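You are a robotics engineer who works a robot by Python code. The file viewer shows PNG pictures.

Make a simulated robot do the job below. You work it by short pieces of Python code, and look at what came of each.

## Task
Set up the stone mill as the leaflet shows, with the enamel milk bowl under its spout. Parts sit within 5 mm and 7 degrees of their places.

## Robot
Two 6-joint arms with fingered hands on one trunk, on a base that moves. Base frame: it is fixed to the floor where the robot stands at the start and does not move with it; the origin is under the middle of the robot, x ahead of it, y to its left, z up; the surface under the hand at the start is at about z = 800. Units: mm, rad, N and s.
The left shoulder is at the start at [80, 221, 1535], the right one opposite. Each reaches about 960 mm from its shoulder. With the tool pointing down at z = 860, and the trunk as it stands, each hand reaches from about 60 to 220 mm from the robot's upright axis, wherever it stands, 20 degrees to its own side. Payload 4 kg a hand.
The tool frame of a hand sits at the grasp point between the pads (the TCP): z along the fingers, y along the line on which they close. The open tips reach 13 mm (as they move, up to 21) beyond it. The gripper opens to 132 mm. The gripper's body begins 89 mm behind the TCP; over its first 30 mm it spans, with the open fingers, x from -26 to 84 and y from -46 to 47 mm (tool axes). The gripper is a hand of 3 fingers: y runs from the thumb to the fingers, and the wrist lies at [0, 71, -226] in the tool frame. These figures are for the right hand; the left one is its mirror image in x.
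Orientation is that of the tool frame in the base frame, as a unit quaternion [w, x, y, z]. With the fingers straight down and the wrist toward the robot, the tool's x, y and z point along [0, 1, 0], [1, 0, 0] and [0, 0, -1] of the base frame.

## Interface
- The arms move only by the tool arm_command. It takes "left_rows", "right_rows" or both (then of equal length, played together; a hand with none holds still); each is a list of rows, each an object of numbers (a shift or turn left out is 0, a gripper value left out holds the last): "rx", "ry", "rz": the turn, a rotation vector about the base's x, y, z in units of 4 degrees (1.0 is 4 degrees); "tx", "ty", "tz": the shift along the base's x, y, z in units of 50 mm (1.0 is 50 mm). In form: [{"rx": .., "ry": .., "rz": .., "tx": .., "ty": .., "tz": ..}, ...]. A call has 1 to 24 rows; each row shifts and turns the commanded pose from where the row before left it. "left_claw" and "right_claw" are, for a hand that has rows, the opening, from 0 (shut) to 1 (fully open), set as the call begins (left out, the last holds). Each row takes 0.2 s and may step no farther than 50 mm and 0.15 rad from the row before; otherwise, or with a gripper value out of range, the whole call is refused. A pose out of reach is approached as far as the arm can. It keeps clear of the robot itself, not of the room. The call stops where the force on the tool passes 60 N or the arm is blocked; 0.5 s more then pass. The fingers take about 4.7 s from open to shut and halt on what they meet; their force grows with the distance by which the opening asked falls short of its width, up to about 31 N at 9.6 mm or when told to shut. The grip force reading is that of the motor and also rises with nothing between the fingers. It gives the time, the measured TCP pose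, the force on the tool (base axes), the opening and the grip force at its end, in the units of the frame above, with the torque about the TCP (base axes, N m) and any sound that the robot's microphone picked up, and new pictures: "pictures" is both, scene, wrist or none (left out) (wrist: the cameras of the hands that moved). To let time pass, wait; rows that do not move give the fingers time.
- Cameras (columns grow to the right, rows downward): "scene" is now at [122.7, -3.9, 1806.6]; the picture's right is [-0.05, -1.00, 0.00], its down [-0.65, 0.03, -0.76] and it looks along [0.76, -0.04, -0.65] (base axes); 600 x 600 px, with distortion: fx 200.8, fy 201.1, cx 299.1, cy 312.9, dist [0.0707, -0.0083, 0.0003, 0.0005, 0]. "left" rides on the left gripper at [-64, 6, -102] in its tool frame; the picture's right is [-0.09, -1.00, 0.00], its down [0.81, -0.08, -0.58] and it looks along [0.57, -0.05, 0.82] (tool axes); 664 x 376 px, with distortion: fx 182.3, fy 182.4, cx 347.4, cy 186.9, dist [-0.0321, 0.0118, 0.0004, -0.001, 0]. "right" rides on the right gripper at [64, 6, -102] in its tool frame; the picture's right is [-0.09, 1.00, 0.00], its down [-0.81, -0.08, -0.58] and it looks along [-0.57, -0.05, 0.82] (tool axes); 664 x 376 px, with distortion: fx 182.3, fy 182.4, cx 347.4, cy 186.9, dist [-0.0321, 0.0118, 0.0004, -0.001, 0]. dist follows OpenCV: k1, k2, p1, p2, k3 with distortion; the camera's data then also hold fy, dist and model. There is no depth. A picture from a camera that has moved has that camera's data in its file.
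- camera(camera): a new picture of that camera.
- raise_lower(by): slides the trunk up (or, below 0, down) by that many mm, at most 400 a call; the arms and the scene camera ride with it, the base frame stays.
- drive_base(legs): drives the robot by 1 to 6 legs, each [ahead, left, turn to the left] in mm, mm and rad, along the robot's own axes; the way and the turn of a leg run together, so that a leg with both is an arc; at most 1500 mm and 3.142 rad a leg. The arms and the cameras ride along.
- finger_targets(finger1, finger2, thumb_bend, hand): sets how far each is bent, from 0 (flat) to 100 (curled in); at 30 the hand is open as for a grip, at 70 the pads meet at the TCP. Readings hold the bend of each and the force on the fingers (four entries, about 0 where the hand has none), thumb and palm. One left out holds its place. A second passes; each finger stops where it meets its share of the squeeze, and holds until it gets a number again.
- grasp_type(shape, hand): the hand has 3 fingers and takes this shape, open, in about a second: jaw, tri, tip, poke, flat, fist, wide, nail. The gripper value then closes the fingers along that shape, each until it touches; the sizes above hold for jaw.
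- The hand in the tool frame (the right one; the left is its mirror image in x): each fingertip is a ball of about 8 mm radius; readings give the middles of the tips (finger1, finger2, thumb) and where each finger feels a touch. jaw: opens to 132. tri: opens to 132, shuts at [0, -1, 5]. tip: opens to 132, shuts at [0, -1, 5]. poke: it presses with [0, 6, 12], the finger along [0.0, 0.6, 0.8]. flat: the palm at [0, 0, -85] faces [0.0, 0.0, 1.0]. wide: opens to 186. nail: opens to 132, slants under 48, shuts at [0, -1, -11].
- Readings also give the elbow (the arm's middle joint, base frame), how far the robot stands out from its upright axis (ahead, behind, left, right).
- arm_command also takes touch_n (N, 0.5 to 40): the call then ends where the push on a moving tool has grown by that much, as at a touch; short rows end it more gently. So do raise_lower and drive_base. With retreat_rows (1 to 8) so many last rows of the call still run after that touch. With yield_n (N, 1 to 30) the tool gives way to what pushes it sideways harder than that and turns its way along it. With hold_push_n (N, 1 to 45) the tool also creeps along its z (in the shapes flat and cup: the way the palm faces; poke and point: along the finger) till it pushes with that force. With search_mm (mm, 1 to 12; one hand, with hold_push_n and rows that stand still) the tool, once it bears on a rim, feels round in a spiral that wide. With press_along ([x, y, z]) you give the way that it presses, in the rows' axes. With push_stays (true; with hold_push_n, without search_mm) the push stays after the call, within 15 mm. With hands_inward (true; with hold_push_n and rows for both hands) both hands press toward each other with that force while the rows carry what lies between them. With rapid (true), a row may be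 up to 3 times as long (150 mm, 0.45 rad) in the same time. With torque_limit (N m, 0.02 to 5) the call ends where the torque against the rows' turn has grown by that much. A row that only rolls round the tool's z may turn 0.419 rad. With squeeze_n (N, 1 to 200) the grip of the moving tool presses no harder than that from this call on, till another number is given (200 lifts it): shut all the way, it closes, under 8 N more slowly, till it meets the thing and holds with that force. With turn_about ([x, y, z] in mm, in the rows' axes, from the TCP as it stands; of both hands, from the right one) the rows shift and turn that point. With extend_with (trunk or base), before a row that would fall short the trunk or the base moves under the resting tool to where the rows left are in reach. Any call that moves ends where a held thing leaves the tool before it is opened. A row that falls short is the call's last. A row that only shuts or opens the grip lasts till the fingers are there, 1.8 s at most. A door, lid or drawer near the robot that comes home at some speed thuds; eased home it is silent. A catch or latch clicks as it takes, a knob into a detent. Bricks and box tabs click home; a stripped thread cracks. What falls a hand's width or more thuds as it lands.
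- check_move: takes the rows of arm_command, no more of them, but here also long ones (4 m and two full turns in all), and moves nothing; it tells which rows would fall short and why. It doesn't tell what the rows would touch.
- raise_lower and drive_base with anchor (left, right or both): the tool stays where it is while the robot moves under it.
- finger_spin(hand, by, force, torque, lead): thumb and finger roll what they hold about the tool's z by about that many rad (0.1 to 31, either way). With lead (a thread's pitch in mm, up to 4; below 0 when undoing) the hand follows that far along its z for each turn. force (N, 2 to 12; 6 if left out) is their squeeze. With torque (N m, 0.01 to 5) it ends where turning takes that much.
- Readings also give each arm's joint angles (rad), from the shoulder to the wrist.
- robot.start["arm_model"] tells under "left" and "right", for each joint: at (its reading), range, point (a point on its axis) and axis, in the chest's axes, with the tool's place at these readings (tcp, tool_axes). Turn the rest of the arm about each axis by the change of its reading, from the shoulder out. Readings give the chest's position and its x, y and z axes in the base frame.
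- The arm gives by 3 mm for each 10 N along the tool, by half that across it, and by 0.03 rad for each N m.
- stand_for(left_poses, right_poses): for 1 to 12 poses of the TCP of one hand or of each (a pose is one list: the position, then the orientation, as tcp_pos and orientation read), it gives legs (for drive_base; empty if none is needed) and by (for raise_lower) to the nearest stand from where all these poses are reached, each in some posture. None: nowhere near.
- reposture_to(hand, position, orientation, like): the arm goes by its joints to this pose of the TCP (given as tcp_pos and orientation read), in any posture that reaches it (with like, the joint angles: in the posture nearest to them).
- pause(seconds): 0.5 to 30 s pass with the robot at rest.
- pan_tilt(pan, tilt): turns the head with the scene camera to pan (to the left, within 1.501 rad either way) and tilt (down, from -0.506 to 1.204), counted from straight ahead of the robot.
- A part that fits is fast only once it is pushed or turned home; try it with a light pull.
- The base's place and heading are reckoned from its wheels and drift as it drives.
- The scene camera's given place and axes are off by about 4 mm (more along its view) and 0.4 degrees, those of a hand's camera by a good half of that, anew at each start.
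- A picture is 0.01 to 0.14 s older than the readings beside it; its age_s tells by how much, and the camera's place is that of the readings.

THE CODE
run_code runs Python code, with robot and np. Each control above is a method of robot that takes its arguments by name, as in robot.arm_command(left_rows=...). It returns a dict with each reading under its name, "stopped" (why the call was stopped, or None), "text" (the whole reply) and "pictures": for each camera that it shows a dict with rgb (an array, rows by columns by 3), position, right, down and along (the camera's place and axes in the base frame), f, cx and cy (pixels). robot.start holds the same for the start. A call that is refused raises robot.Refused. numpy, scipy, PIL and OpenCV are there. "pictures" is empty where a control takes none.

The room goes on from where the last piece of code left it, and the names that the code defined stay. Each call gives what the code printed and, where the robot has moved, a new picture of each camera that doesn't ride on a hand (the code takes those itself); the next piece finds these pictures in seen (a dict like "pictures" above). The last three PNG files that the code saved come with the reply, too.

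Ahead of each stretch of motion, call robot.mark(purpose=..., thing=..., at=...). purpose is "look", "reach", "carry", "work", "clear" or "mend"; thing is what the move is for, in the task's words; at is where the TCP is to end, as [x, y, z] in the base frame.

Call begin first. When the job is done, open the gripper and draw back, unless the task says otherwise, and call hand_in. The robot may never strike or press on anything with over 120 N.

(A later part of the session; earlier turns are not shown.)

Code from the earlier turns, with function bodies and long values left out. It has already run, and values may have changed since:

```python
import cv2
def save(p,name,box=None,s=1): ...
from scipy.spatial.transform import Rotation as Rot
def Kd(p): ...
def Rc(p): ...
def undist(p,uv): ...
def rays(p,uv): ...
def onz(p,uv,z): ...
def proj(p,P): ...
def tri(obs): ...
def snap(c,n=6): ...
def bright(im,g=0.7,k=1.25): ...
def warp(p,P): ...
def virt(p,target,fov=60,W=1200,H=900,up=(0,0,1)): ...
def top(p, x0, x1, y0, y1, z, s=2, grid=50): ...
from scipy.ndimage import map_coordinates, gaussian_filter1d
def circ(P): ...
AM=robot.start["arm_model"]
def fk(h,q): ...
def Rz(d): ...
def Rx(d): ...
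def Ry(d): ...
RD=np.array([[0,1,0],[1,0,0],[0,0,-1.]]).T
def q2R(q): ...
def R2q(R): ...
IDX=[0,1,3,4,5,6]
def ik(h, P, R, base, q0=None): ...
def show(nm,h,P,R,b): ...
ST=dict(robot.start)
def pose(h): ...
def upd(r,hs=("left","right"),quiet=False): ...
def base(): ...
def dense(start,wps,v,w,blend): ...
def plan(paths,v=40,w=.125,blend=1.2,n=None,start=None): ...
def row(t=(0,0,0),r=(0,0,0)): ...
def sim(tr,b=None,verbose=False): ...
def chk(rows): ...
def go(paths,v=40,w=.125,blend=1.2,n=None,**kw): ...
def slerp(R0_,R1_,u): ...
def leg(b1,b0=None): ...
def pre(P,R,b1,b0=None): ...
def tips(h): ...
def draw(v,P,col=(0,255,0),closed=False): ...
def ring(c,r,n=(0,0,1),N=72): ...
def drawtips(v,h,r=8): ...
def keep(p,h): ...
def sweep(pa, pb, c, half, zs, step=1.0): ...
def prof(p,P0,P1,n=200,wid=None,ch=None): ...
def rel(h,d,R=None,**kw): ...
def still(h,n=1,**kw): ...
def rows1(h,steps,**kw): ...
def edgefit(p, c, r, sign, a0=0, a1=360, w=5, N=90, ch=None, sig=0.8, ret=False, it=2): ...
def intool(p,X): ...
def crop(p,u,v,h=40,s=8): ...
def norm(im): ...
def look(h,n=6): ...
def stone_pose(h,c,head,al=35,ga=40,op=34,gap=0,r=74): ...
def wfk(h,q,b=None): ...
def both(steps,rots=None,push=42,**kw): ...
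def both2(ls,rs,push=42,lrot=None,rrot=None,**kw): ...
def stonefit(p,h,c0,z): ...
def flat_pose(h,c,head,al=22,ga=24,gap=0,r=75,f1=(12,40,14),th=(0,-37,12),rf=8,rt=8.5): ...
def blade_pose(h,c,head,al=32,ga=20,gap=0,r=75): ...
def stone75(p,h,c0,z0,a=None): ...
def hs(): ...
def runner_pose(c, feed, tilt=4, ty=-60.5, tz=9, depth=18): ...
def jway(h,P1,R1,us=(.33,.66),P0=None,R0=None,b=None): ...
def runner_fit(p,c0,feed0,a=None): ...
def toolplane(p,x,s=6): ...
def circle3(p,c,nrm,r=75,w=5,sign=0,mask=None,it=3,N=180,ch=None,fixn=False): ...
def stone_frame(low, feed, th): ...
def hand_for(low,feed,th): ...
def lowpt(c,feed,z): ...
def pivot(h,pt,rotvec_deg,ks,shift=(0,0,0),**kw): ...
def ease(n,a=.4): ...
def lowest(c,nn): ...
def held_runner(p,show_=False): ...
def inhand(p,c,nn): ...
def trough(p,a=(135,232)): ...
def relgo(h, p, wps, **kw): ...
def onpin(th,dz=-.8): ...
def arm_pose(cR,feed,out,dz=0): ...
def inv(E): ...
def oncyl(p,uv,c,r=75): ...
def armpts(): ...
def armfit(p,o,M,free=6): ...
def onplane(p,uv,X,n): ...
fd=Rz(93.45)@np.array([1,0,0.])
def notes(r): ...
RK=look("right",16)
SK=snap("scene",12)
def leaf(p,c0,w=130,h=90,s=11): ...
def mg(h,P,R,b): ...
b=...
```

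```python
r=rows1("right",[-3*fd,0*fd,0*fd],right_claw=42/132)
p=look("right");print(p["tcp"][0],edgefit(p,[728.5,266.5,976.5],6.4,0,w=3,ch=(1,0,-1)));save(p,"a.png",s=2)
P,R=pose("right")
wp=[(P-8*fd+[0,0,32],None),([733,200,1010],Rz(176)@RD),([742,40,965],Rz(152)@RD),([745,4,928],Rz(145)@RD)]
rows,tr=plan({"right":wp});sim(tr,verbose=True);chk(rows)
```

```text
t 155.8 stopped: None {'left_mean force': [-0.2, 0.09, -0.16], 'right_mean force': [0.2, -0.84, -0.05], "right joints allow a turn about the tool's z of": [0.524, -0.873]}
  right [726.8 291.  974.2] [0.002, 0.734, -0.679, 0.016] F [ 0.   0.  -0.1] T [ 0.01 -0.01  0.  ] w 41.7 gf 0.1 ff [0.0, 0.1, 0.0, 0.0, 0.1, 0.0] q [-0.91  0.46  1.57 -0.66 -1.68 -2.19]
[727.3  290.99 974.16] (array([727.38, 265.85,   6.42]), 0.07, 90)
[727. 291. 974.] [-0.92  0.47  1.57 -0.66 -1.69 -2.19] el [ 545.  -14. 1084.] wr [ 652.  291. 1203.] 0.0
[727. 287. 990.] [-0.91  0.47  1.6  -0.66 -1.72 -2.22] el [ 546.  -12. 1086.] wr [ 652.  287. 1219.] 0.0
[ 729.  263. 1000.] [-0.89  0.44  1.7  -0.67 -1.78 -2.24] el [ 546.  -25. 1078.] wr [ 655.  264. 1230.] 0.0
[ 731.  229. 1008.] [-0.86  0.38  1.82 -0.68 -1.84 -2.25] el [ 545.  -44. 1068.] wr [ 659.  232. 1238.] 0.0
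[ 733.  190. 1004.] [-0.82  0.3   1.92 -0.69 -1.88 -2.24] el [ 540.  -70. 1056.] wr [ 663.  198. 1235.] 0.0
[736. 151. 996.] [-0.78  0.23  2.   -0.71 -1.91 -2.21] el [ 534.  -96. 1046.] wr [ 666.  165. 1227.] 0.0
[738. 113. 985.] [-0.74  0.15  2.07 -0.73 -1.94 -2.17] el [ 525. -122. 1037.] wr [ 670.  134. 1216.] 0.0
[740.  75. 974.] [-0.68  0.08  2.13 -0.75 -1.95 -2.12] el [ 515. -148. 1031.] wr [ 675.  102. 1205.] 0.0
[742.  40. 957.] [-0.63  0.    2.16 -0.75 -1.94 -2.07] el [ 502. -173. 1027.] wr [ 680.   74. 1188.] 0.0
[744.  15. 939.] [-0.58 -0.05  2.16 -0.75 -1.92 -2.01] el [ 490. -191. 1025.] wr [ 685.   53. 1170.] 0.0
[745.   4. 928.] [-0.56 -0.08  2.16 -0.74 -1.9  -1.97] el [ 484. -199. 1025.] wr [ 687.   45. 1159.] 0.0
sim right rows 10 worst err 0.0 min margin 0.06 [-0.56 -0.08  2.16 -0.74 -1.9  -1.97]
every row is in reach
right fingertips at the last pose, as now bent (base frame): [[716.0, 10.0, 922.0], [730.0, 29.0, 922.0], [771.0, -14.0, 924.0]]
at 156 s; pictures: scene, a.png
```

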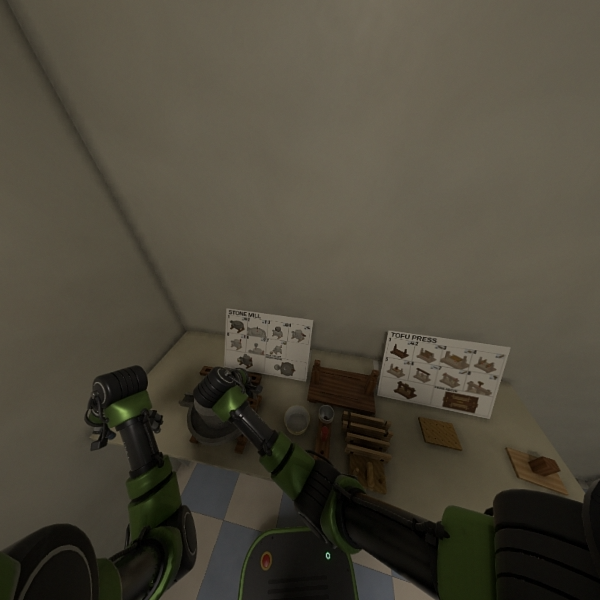

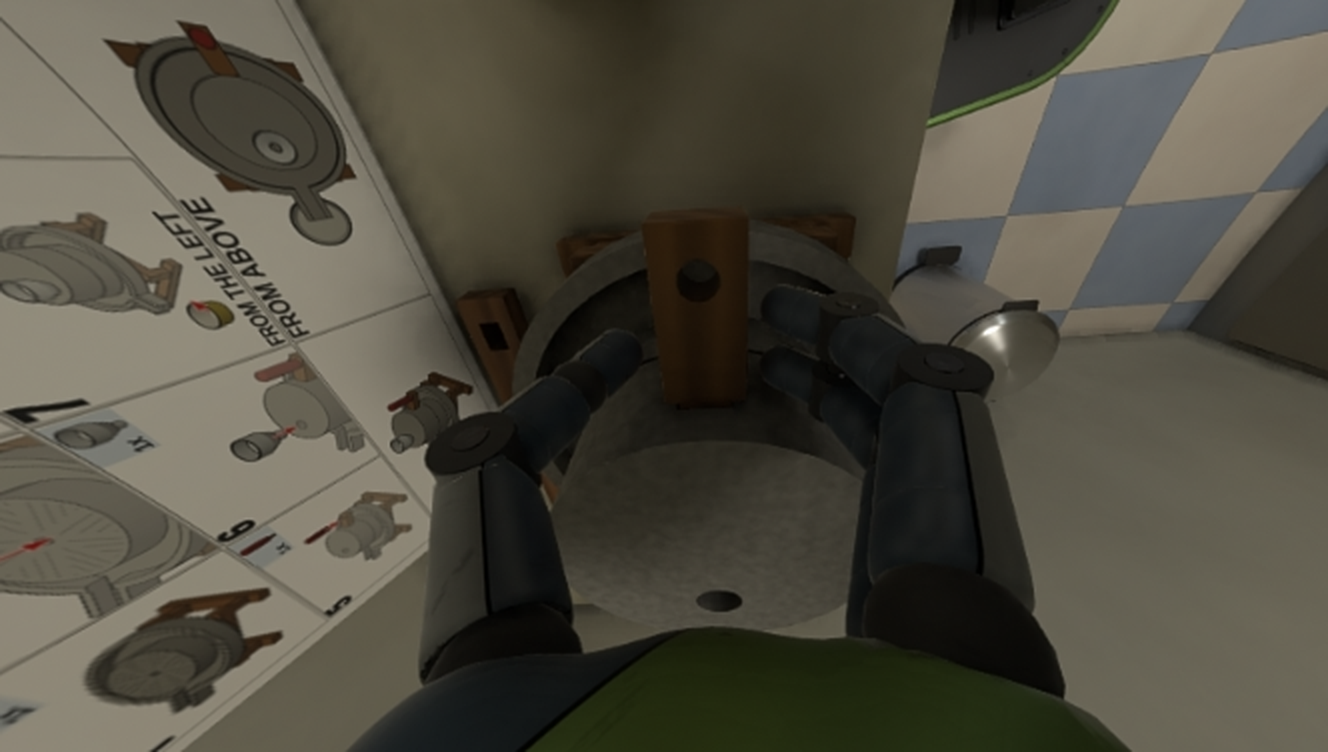

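```python
RK2=p
robot.mark(purpose="reach",thing="red handle",at=[745,4,878])
wp=[(P-10*fd+[0,0,30],None),([733,200,1003],Rz(182)@RD),([742,45,960],Rz(160)@RD),([745,4,925],Rz(145)@RD)]
r=go({"right":wp},v=36)
H1=look("right");save(bright(H1["rgb"]),"a.png",s=2)
save(top(H1,680,860,-80,100,894,s=5,grid=20),"b.png")
```

```text
t 158.7 stopped: None {"right joints allow a turn about the tool's z of": [0.175, -1.047]}
  right [746.3   2.6 925.6] [0.0, -0.464, 0.886, 0.0] F [0.5 0.7 0.6] T [ 0.01  0.   -0.02] w 42.2 gf 0.0 ff [0.0, 0.1, 0.0, 0.1, 0.0, 0.0] q [-0.55 -0.09  2.15 -0.73 -1.88 -1.97]
at 159 s; pictures: scene, a.png, b.png
```

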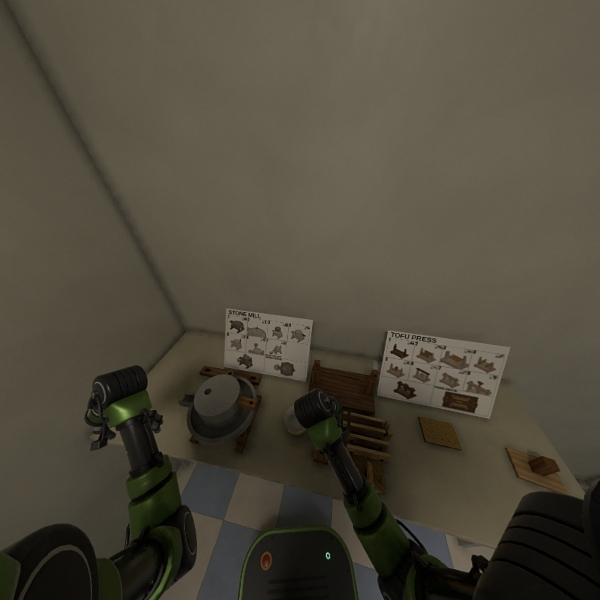

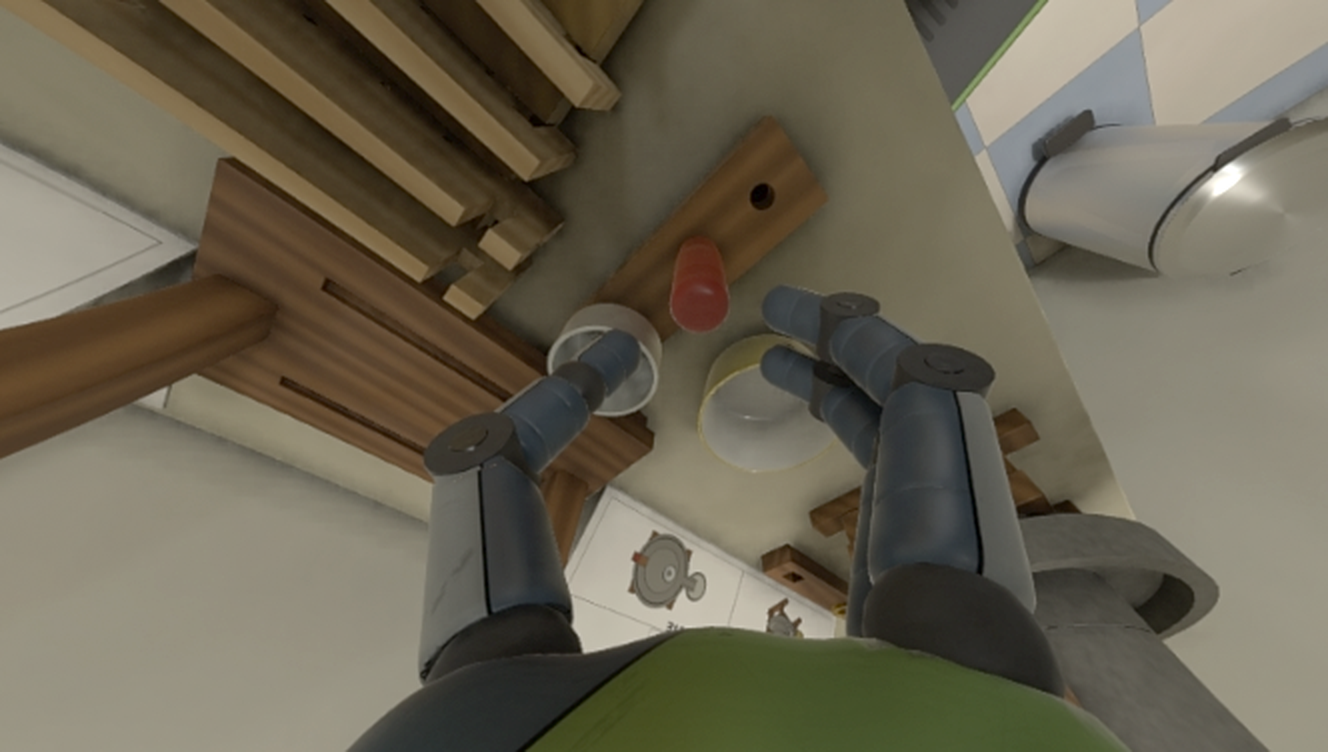

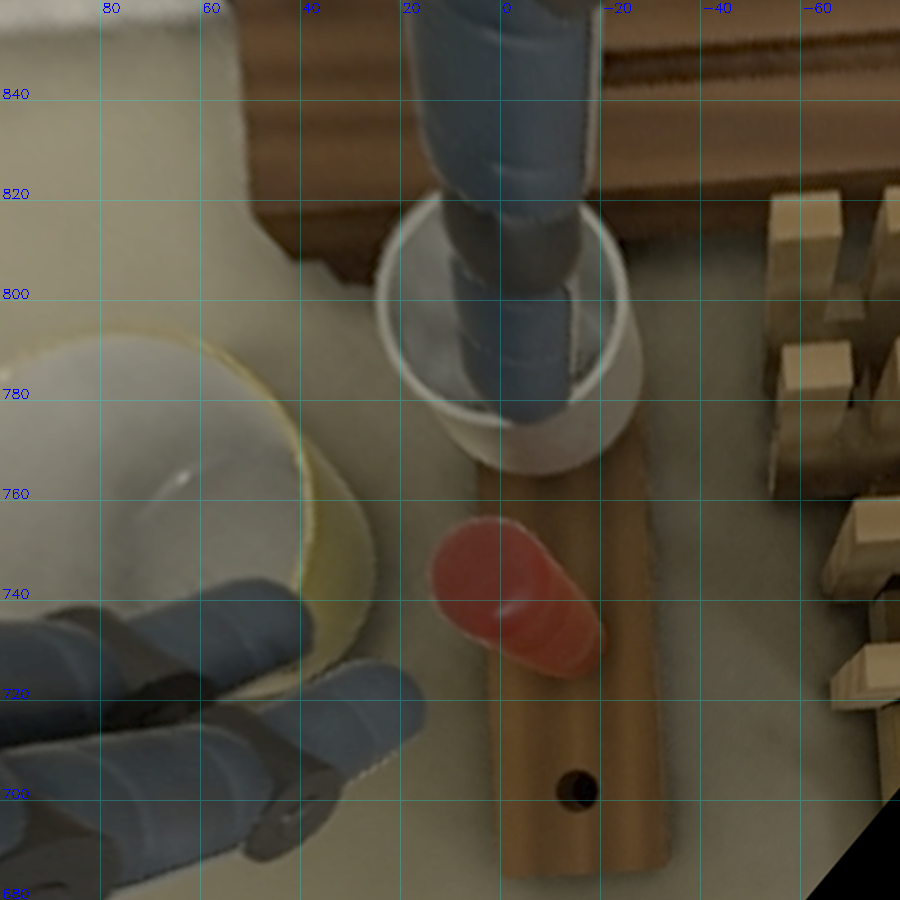

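```python
print(H1["tcp"][0],H1["position"])
for z in (886,890,894): print("top",z,edgefit(H1,[745+(894-z)*.27,2+(894-z)*.42,z],12,-1,a0=-35,a1=145,w=3,ch=(1,-1,0)))
for z in (822,826,830): print("bot",z,edgefit(H1,[745,3,z],12,-1,a0=150,a1=320,w=4,ch=(1,-1.4,0)))
print("pinhole",edgefit(H1,[*onz(H1,(381,98),824)[:2],824],6.5,1,w=3))
for z in (870,875,880):
    c=onz(H1,proj(H1,np.array([800,-0.5,894.])),z);print("hop",z,edgefit(H1,c,28.5,-1,a0=35,a1=130,w=3,ch=(0,0,1)))
v=virt(H1,[760,5,860],45,1200,1000)
for z,r_ in ((824,12),(891,12)): draw(v,ring([745.5,3.2,z],r_),(0,255,0),True)
for z,r_ in ((875,30),(850,30)): draw(v,ring([813,7,z],r_),(0,255,0),True)
save(v,"a.png")
```

```text
[746.23   3.53 925.31] [ 705.6   -46.58 1030.99]
top 886 (array([747.06,   5.48,  12.14]), 0.13, 90)
top 890 (array([745.91,   4.04,  11.81]), 0.13, 90)
top 894 (array([744.77,   2.6 ,  11.48]), 0.12, 90)
bot 822 (array([744.99,   2.65,  10.35]), 0.32, 79)
bot 826 (array([744.35,   1.84,  10.3 ]), 0.37, 78)
bot 830 (array([743.53,   0.88,  10.06]), 0.32, 78)
pinhole (array([699.99,   0.58,   6.44]), 0.07, 90)
hop 870 (array([816.77,   8.06,  29.42]), 0.08, 90)
hop 875 (array([813.3 ,   6.3 ,  28.57]), 0.08, 90)
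hop 880 (array([809.83,   4.59,  27.68]), 0.08, 90)
at 159 s; pictures: a.png
```

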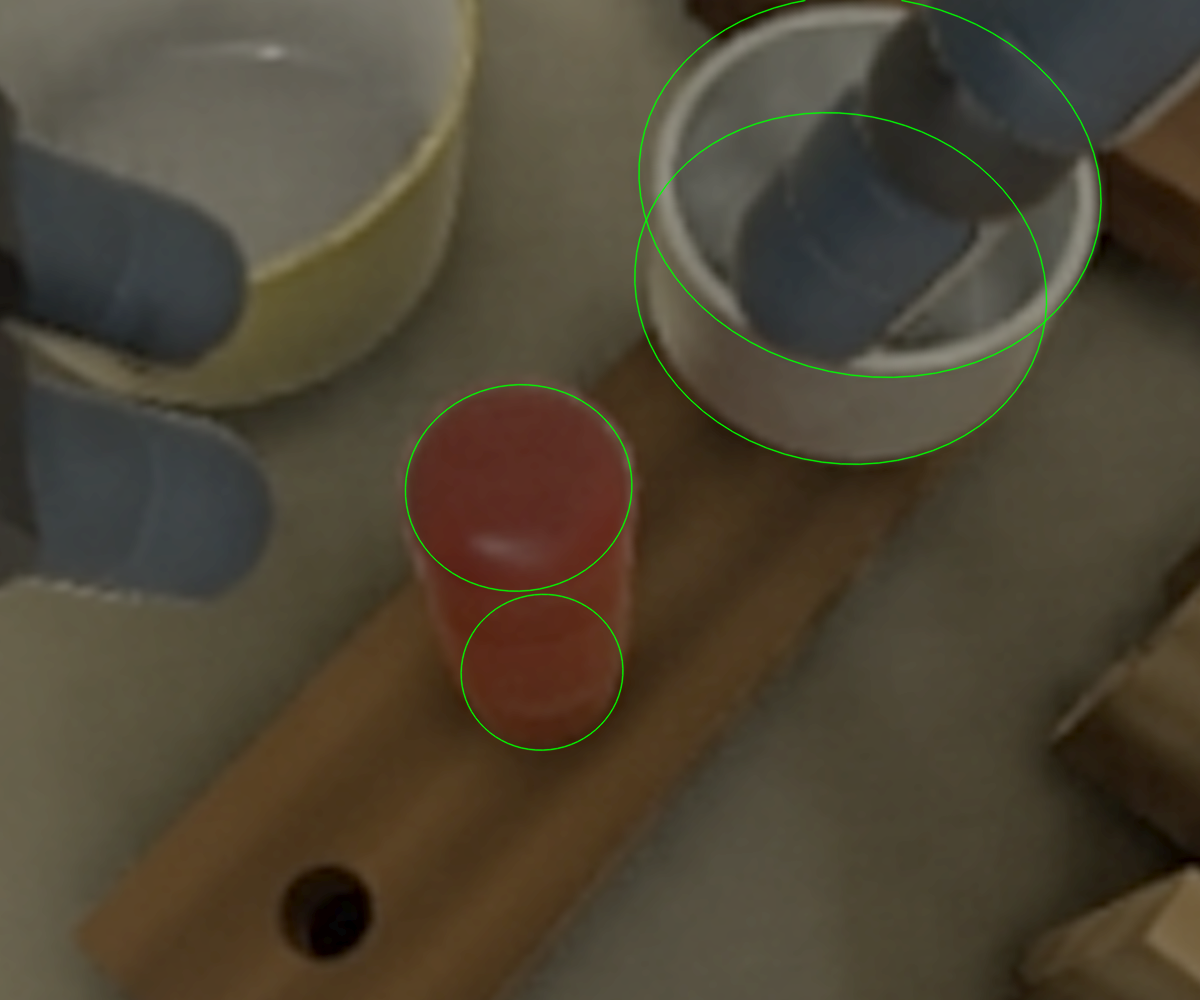

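```python
Rg=Rz(145)@RD
Pg=np.array([745.3,3.4,875])-1.7*Rg[:,1]
r=relgo("right",H1,[(Pg+[0,0,25],Rg),(Pg,Rg)],v=18,right_claw=36/132)
H2=look("right")
print(H2["tcp"][0])
for z in (886,890,894): print("top",z,edgefit(H2,[745+(894-z)*.27,2.6+(894-z)*.42,z],12,-1,a0=-25,a1=135,w=3,ch=(1,-1,0)))
save(bright(H2["rgb"]),"a.png",s=2)
```

```text
t 160.2 stopped: None {"right joints allow a turn about the tool's z of": [0.349, -1.047]}
  right [746.1   0.7 876.1] [-0.001, -0.46, 0.888, 0.0] F [ 0.4  0.1 -0.7] T [-0.02 -0.02  0.  ] w 35.2 gf 0.0 ff [0.0, 0.0, 0.0, 0.1, 0.0, 0.1] q [-0.54 -0.13  2.04 -0.71 -1.76 -1.86]
[746.52   0.76 875.79]
top 886 (array([748.49,   7.78,  12.5 ]), 0.1, 90)
top 890 (array([746.72,   5.47,  11.94]), 0.09, 90)
top 894 (array([744.93,   3.08,  11.42]), 0.09, 90)
at 160 s; pictures: scene, a.png
```

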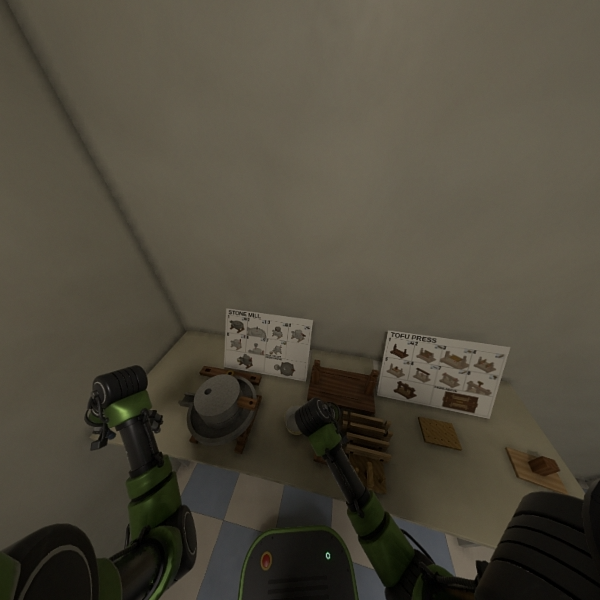

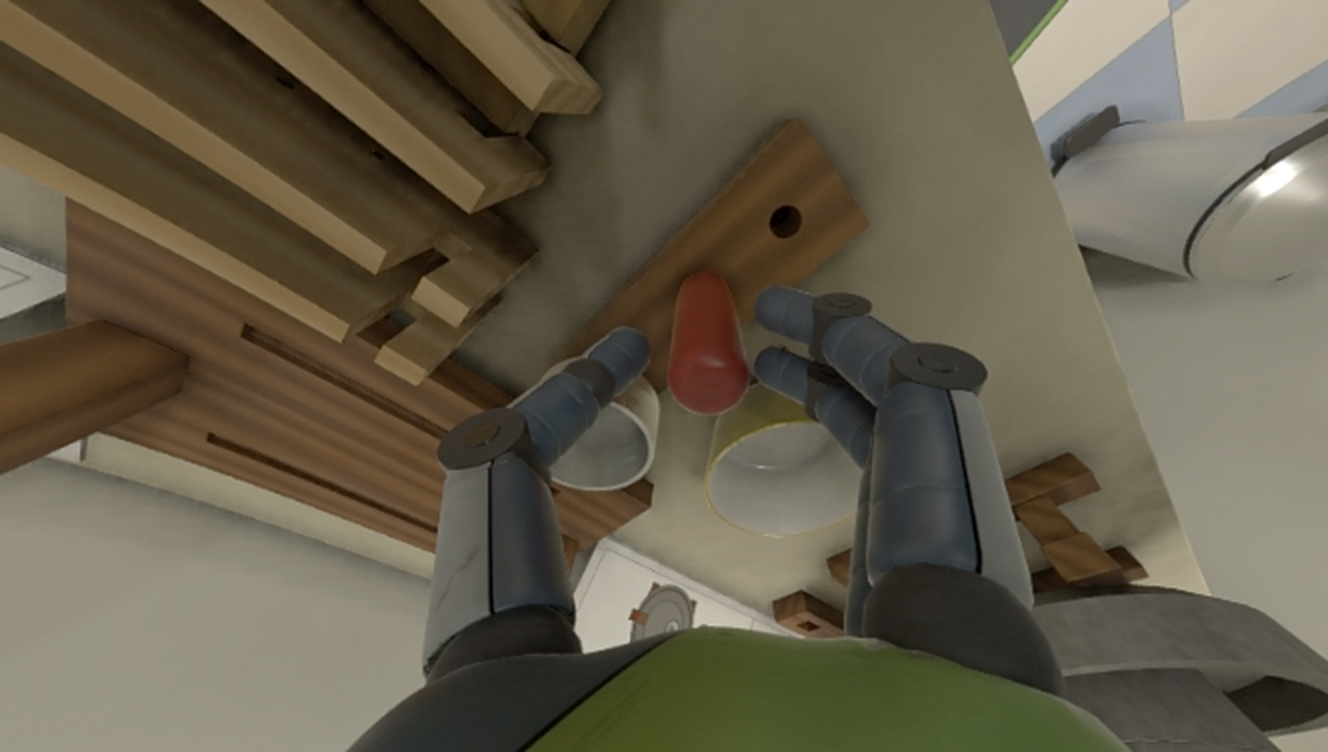

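```python
r=rows1("right",[[-.3,1.0,0],[0,0,0],[0,0,0],[0,0,0],[0,0,0]],right_claw=0)
print(ST["right_fingertips"])
H3=look("right");print(H3["tcp"][0])
print("top",edgefit(H3,[745,2.6,894],11.5,-1,a0=-15,a1=125,w=3,ch=(1,-1,0)))
for q in (H2,H3): print("pinhole",edgefit(q,[700,.6,824],6.5,1,w=3))
save(bright(H3["rgb"]),"a.png",s=2)
```

```text
t 161.8 stopped: None {'left_mean force': [0.08, -0.11, -0.1], 'right_mean force': [-0.03, 0.31, -0.11], 'right_touch': [[9.6, 15.8, 4.0], [-7.9, 12.0, 5.2], [0.7, -8.1, 3.7]], "right joints allow a turn about the tool's z of": [0.349, -1.047]}
  right [746.6   1.  874.6] [-0.001, -0.46, 0.888, 0.0] F [-0.2 -0.1 -0.2] T [-0.03  0.03  0.01] w 15.7 gf 21.5 ff [14.0, 10.2, 0.0, 0.1, 19.3, 0.0] q [-0.54 -0.13  2.03 -0.71 -1.77 -1.86]
[[11.7, 19.4, 4.8], [-11.3, 13.8, 5.4], [0.1, -14.3, 2.2]]
[746.25   1.57 874.7 ]
top (array([740.39,   3.93,  11.44]), 0.1, 90)
pinhole (array([699.63,   0.78,   6.48]), 0.08, 90)
pinhole (array([699.33,  -0.55,   6.52]), 0.07, 90)
at 162 s; pictures: scene, a.png
```

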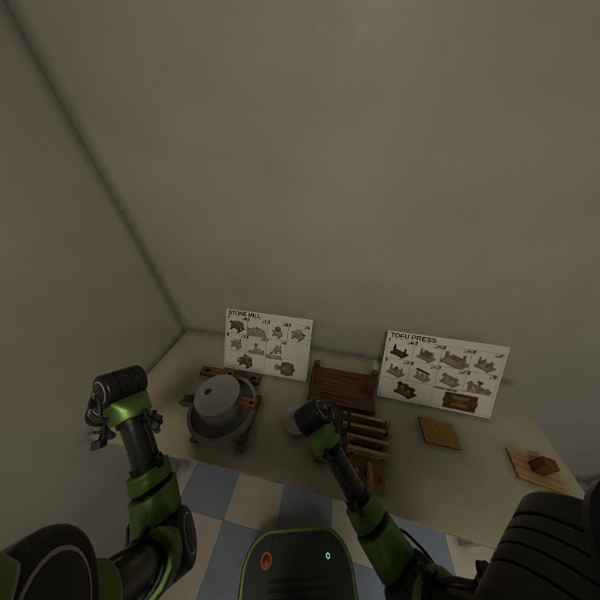

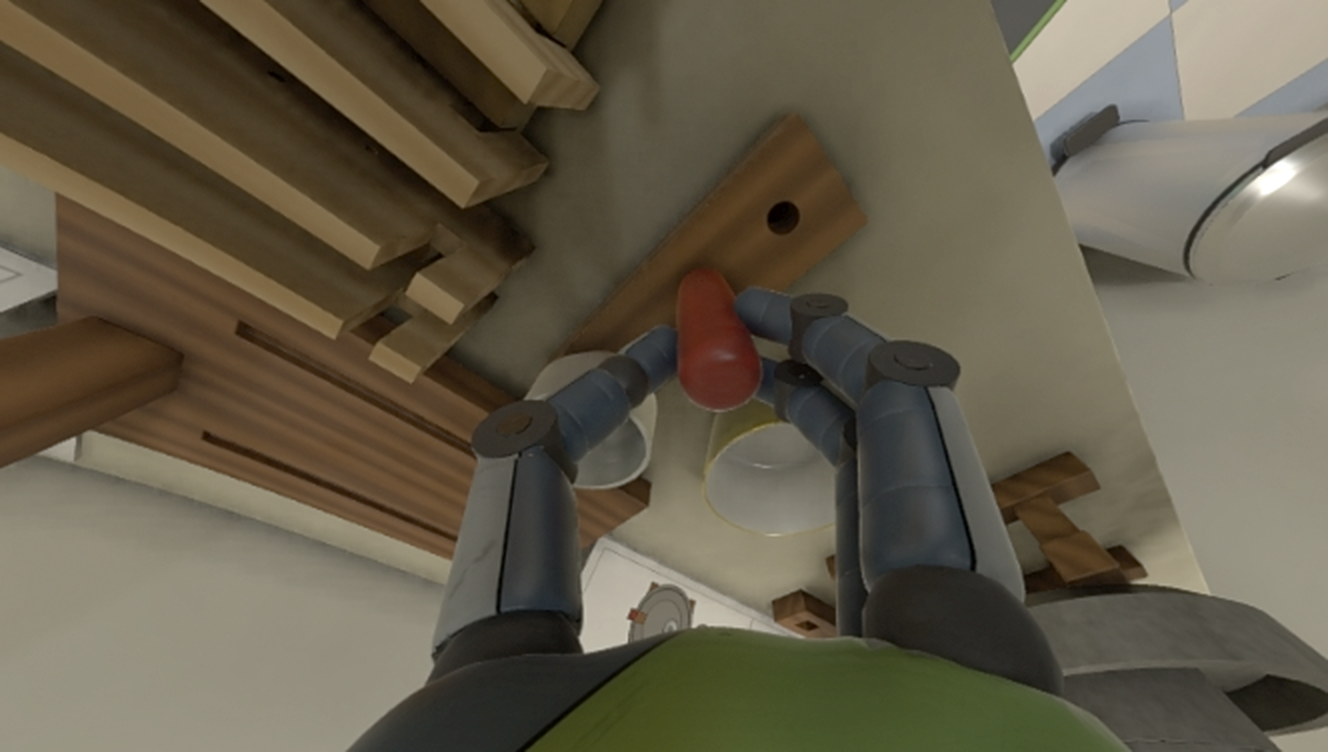

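```python
robot.mark(purpose="carry",thing="red handle",at=[727.5,266,1028])
u=np.array([-.045,.025,1])
r=rows1("right",[0*u,2*u,5*u,7*u,9*u,11*u,11*u,6*u])
print(ST["right_fingertips"])
H4=look("right",12);print(H4["tcp"][0])
save(bright(H4["rgb"]),"a.png",s=2)
save(np.hstack([crop(q,355,165,50,6) for q in (H2,H4)]),"b.png")
```

```text
t 164.1 stopped: None {'right_touch': [[8.9, 14.3, 5.1], [-7.2, 12.4, 5.2], [0.5, -8.7, 4.2]], "right joints allow a turn about the tool's z of": [0.175, -1.047]}
  right [745.    2.7 926.5] [-0.001, -0.46, 0.888, 0.0] F [ 0.5 -0.7  0.5] T [-0.02  0.02  0.01] w 15.7 gf 21.1 ff [13.8, 10.2, 0.0, 0.0, 19.5, 0.0] q [-0.55 -0.08  2.15 -0.74 -1.89 -1.96]
[[11.7, 19.4, 4.8], [-11.3, 13.8, 5.4], [0.1, -14.3, 2.2]]
[744.83   3.75 925.79]
at 164 s; pictures: scene, a.png, b.png
```

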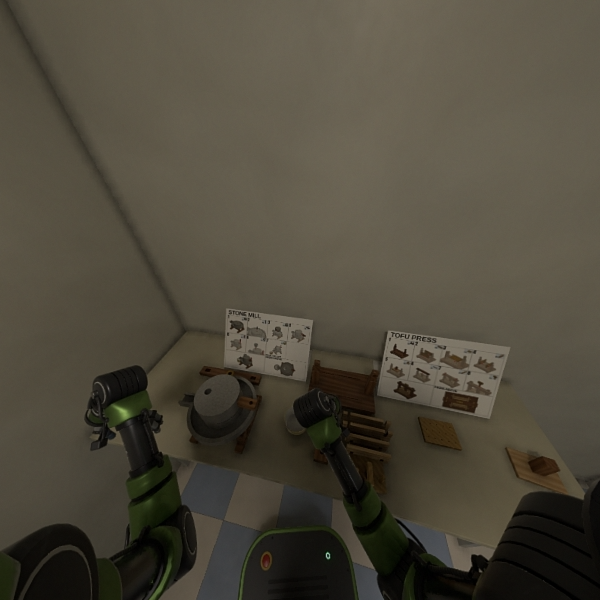

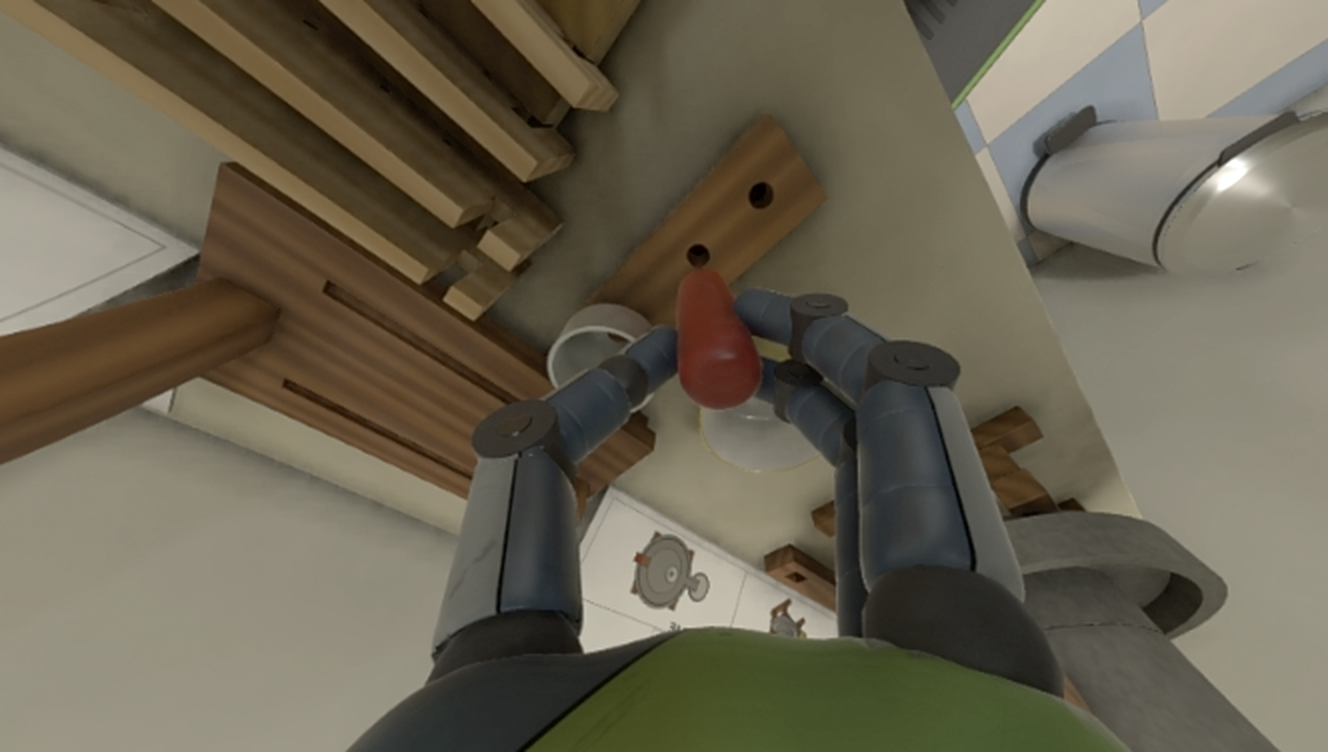

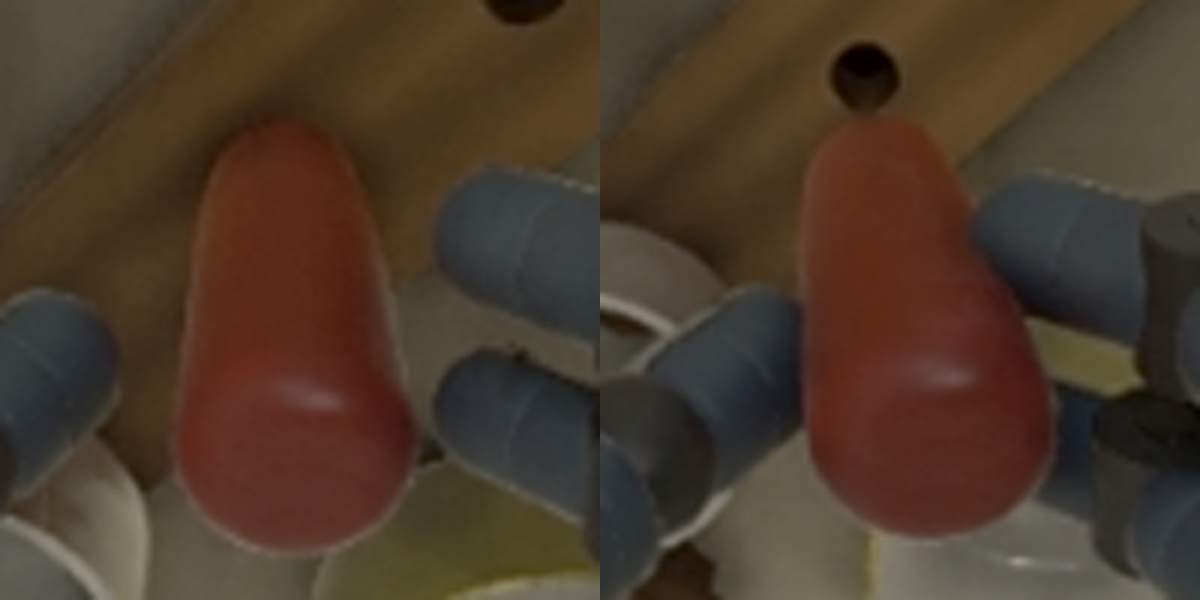

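```python
hA=edgefit(H4,[700,.6,824],6.5,1,w=3)[0];hB=edgefit(H4,[745,3,824],6.5,1,w=3,a0=100,a1=370)[0];print(hA,hB,hB-hA)
def redness(p):
    im=p["rgb"].astype(float);return (im[...,0]-im[...,1])/(im[...,0]+im[...,1]+10)
def outline(p,c,rmax=50,N=120):
    f=redness(p);out=[]
    for t in np.linspace(0,2*np.pi,N,endpoint=False):
        rr=np.arange(4,rmax,.1);u=c[0]+rr*np.cos(t);v=c[1]+rr*np.sin(t)
        I=map_coordinates(f,[v,u],order=1);g=-gaussian_filter1d(I,8,order=1,mode="nearest")
        k=np.where(I<.27)[0]
        k=[a for a in k if (I[a:a+25]<.29).all()]
        if not k: continue
        k=k[0];j=max(0,k-15)+g[max(0,k-15):k+15].argmax();out.append((u[j],v[j]))
    return np.array(out)
OUT={1:outline(H1,(349.5,140)),2:outline(H2,(353.5,170)),3:outline(H3,(356,170)),4:outline(H4,(356,168))}
ims=[]
for k,q in ((1,H1),(2,H2),(3,H3),(4,H4)):
    im=cv2.resize(bright(q["rgb"][110:210,325:390]),None,fx=6,fy=6,interpolation=cv2.INTER_CUBIC)
    for u_,v_ in OUT[k]: cv2.circle(im,(int((u_-325+.5)*6),int((v_-110+.5)*6)),1,(0,255,0),-1)
    ims.append(im)
save(np.hstack(ims),"a.png")
```

```text
[698.57   0.28   6.45] [743.73   2.89   6.46] [45.16  2.6   0.01]
at 164 s; pictures: a.png
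```

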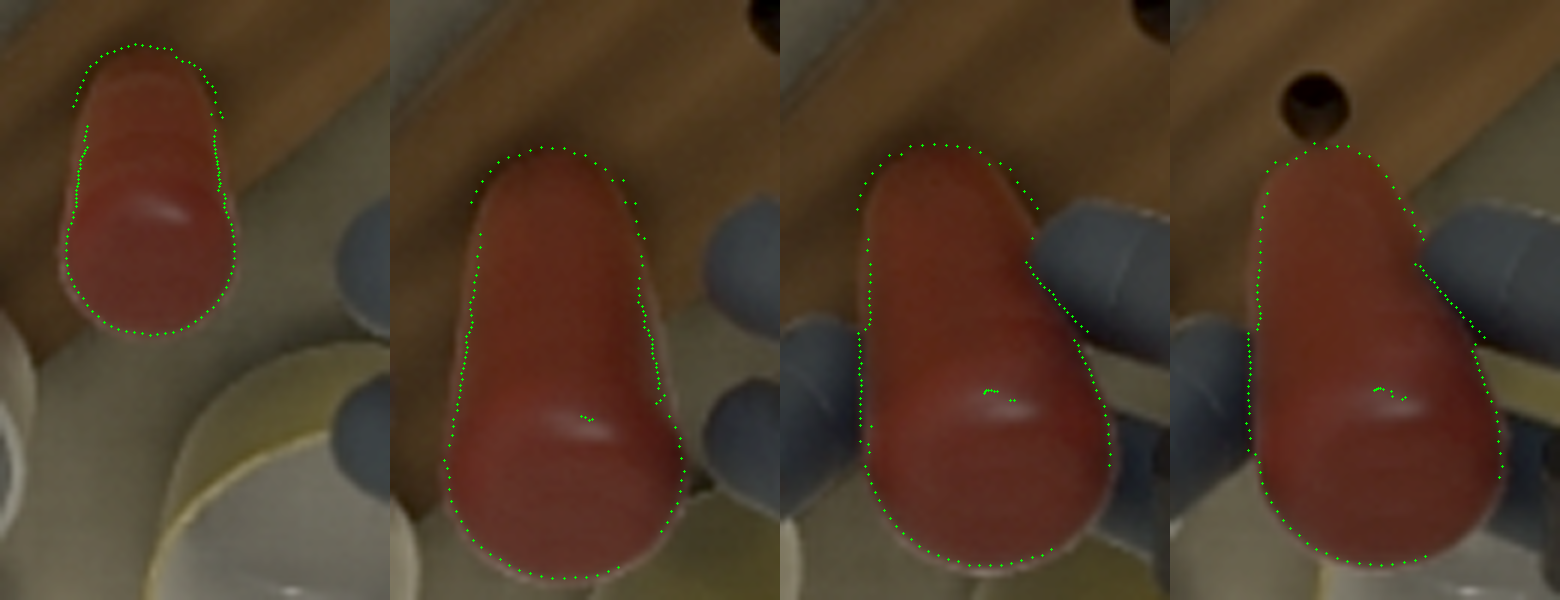

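```python
hS=intool(H3,[744.03,2.25,824.6])+[0,.3,0]
hN=H3["tcp"][1].T@np.array([-3.95,1.75,70.]);hN/=np.linalg.norm(hN);print(hS,hN)
def upright(n_tool,yaw):
    R=Rz(yaw)@RD;a=R@n_tool;ax=np.cross(a,[0,0,1.]);s=np.linalg.norm(ax)
    return Rot.from_rotvec(ax/s*np.arcsin(s)).as_matrix()@R if s>1e-6 else R
HOLE=np.array([727.4,265.9,976.5])
for yaw in (184,192,200):
    Ri=upright(hN,yaw)
    for dz in (0,50): show(f"{yaw} {dz}","right",HOLE+[0,0,dz]-Ri@hS,Ri,base())
Ri=upright(hN,196);Ph=HOLE+[0,0,50]-Ri@hS
wp=[([743,35,975],upright(hN,160)),([733,185,1068],upright(hN,191)),(Ph,Ri)]
rows,tr=plan({"right":wp},v=30,w=.1);sim(tr,verbose=True);chk(rows)
```

```text
[ 0.65  2.46 50.11] [ 0.01  0.06 -1.  ]
184 0     right  err   0.0 marg 0.17 [-0.86  0.5   1.7  -0.59 -1.84 -2.31] elbow [ 561.   -9. 1090.] wrist [ 676.  267. 1261.]
184 50    right  err   0.0 marg 0.07 [-0.86  0.57  1.74 -0.61 -1.93 -2.38] elbow [ 569.   11. 1107.] wrist [ 676.  267. 1311.]
192 0     right  err   0.0 marg 0.22 [-0.85  0.48  1.72 -0.53 -1.78 -2.42] elbow [ 560.  -14. 1087.] wrist [ 676.  260. 1261.]
192 50    right  err   0.0 marg 0.12 [-0.85  0.56  1.77 -0.54 -1.89 -2.48] elbow [ 569.    7. 1104.] wrist [ 676.  260. 1311.]
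200 0     right  err   0.0 marg 0.27 [-0.84  0.47  1.75 -0.46 -1.74 -2.53] elbow [ 560.  -18. 1085.] wrist [ 678.  252. 1261.]
200 50    right  err   0.0 marg 0.16 [-0.84  0.54  1.79 -0.47 -1.84 -2.58] elbow [ 569.    3. 1101.] wrist [ 678.  252. 1311.]
[745.   3. 926.] [-0.55 -0.08  2.15 -0.74 -1.9  -1.97] el [ 483. -199. 1024.] wr [ 688.   44. 1157.] 0.0
[745.   7. 933.] [-0.56 -0.07  2.17 -0.73 -1.91 -2.01] el [ 486. -196. 1024.] wr [ 688.   45. 1164.] 0.0
[744.  16. 946.] [-0.56 -0.04  2.18 -0.71 -1.91 -2.08] el [ 492. -188. 1025.] wr [ 688.   49. 1178.] 0.0
[743.  28. 962.] [-0.57 -0.01  2.2  -0.68 -1.92 -2.17] el [ 501. -178. 1026.] wr [ 689.   55. 1196.] 0.0
[742.  44. 978.] [-0.59  0.04  2.21 -0.65 -1.94 -2.24] el [ 510. -164. 1028.] wr [ 688.   65. 1212.] 0.0
[741.  64. 993.] [-0.62  0.09  2.2  -0.64 -1.95 -2.31] el [ 520. -148. 1031.] wr [ 687.   81. 1228.] 0.0
[ 739.   88. 1008.] [-0.66  0.15  2.17 -0.62 -1.95 -2.36] el [ 530. -129. 1036.] wr [ 684.  100. 1242.] 0.0
[ 738.  111. 1022.] [-0.69  0.2   2.15 -0.61 -1.96 -2.41] el [ 539. -109. 1042.] wr [ 682.  118. 1257.] 0.0
[ 736.  134. 1037.] [-0.72  0.26  2.12 -0.59 -1.96 -2.46] el [ 546.  -90. 1049.] wr [ 680.  137. 1271.] 0.0
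[ 735.  158. 1051.] [-0.75  0.32  2.08 -0.56 -1.96 -2.51] el [ 553.  -70. 1058.] wr [ 678.  156. 1285.] 0.0
[ 734.  183. 1062.] [-0.77  0.38  2.03 -0.54 -1.95 -2.54] el [ 559.  -51. 1067.] wr [ 677.  176. 1297.] 0.0
[ 733.  208. 1070.] [-0.8   0.43  1.96 -0.53 -1.93 -2.55] el [ 563.  -33. 1077.] wr [ 677.  199. 1304.] 0.0
[ 733.  236. 1073.] [-0.82  0.49  1.88 -0.52 -1.9  -2.54] el [ 566.  -16. 1088.] wr [ 677.  225. 1308.] 0.0
[ 732.  258. 1075.] [-0.84  0.53  1.82 -0.51 -1.88 -2.53] el [ 568.   -2. 1097.] wr [ 677.  246. 1310.] 0.0
[ 732.  269. 1076.] [-0.85  0.55  1.78 -0.51 -1.86 -2.53] el [ 569.    5. 1102.] wr [ 677.  256. 1311.] 0.0
sim right rows 14 worst err 0.0 min margin 0.05 [-0.85  0.55  1.78 -0.51 -1.86 -2.53]
every row is in reach
right fingertips at the last pose, as now bent (base frame): [[716.0, 253.0, 1072.0], [715.0, 278.0, 1072.0], [745.0, 274.0, 1072.0]]
at 164 s; pictures: scene
```

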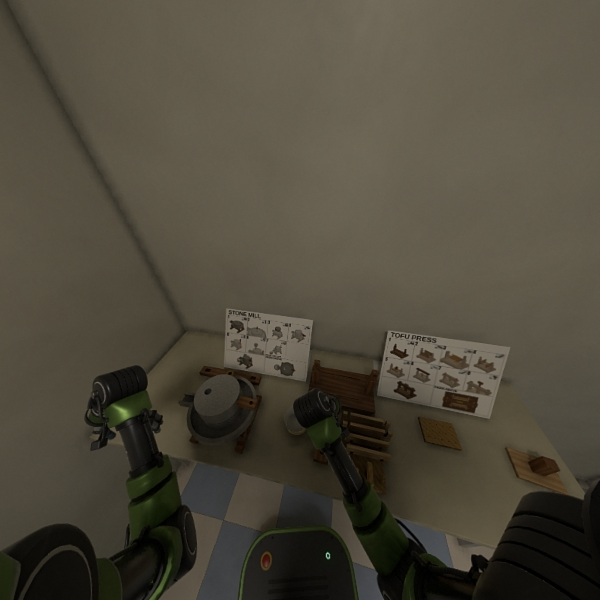

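```python
wp=[([743,35,970],upright(hN,166)),([733,190,1064],upright(hN,194)),(Ph,Ri)]
r=go({"right":wp},v=32,w=.11)
H5=look("right",12);print(H5["tcp"][0])
save(bright(H5["rgb"]),"a.png",s=2)
save(np.hstack([crop(q,355,165,50,6) for q in (H4,H5)]),"b.png")
pL=look("left");save(bright(pL["rgb"]),"c.png",s=2)
print(edgefit(H5,HOLE,6.4,0,w=3,ch=(1,0,-1)))
P,R=H5["tcp"];print("shoulder",P+R@hS,"axis",R@hN)
```

```text
t 167.7 stopped: None {'right_touch': [[8.9, 13.7, 5.2], [-6.9, 11.5, 4.4], [0.7, -9.5, 3.9]], "right joints allow a turn about the tool's z of": [0.349, -0.524]}
  right [ 732.9  270.9 1076. ] [0.025, 0.799, -0.601, -0.013] F [-0.5  0.1  0. ] T [-0.02 -0.01  0.01] w 14.8 gf 22.0 ff [14.4, 10.2, 0.0, 0.0, 19.8, 0.0] q [-0.84  0.54  1.78 -0.51 -1.85 -2.52]
[ 732.34  270.99 1075.77]
(array([728.05, 264.8 ,   6.24]), 0.14, 90)
shoulder [ 727.56  268.45 1025.89] axis [-0.   -0.01  1.  ]
at 168 s; pictures: scene, a.png, b.png, c.png
```

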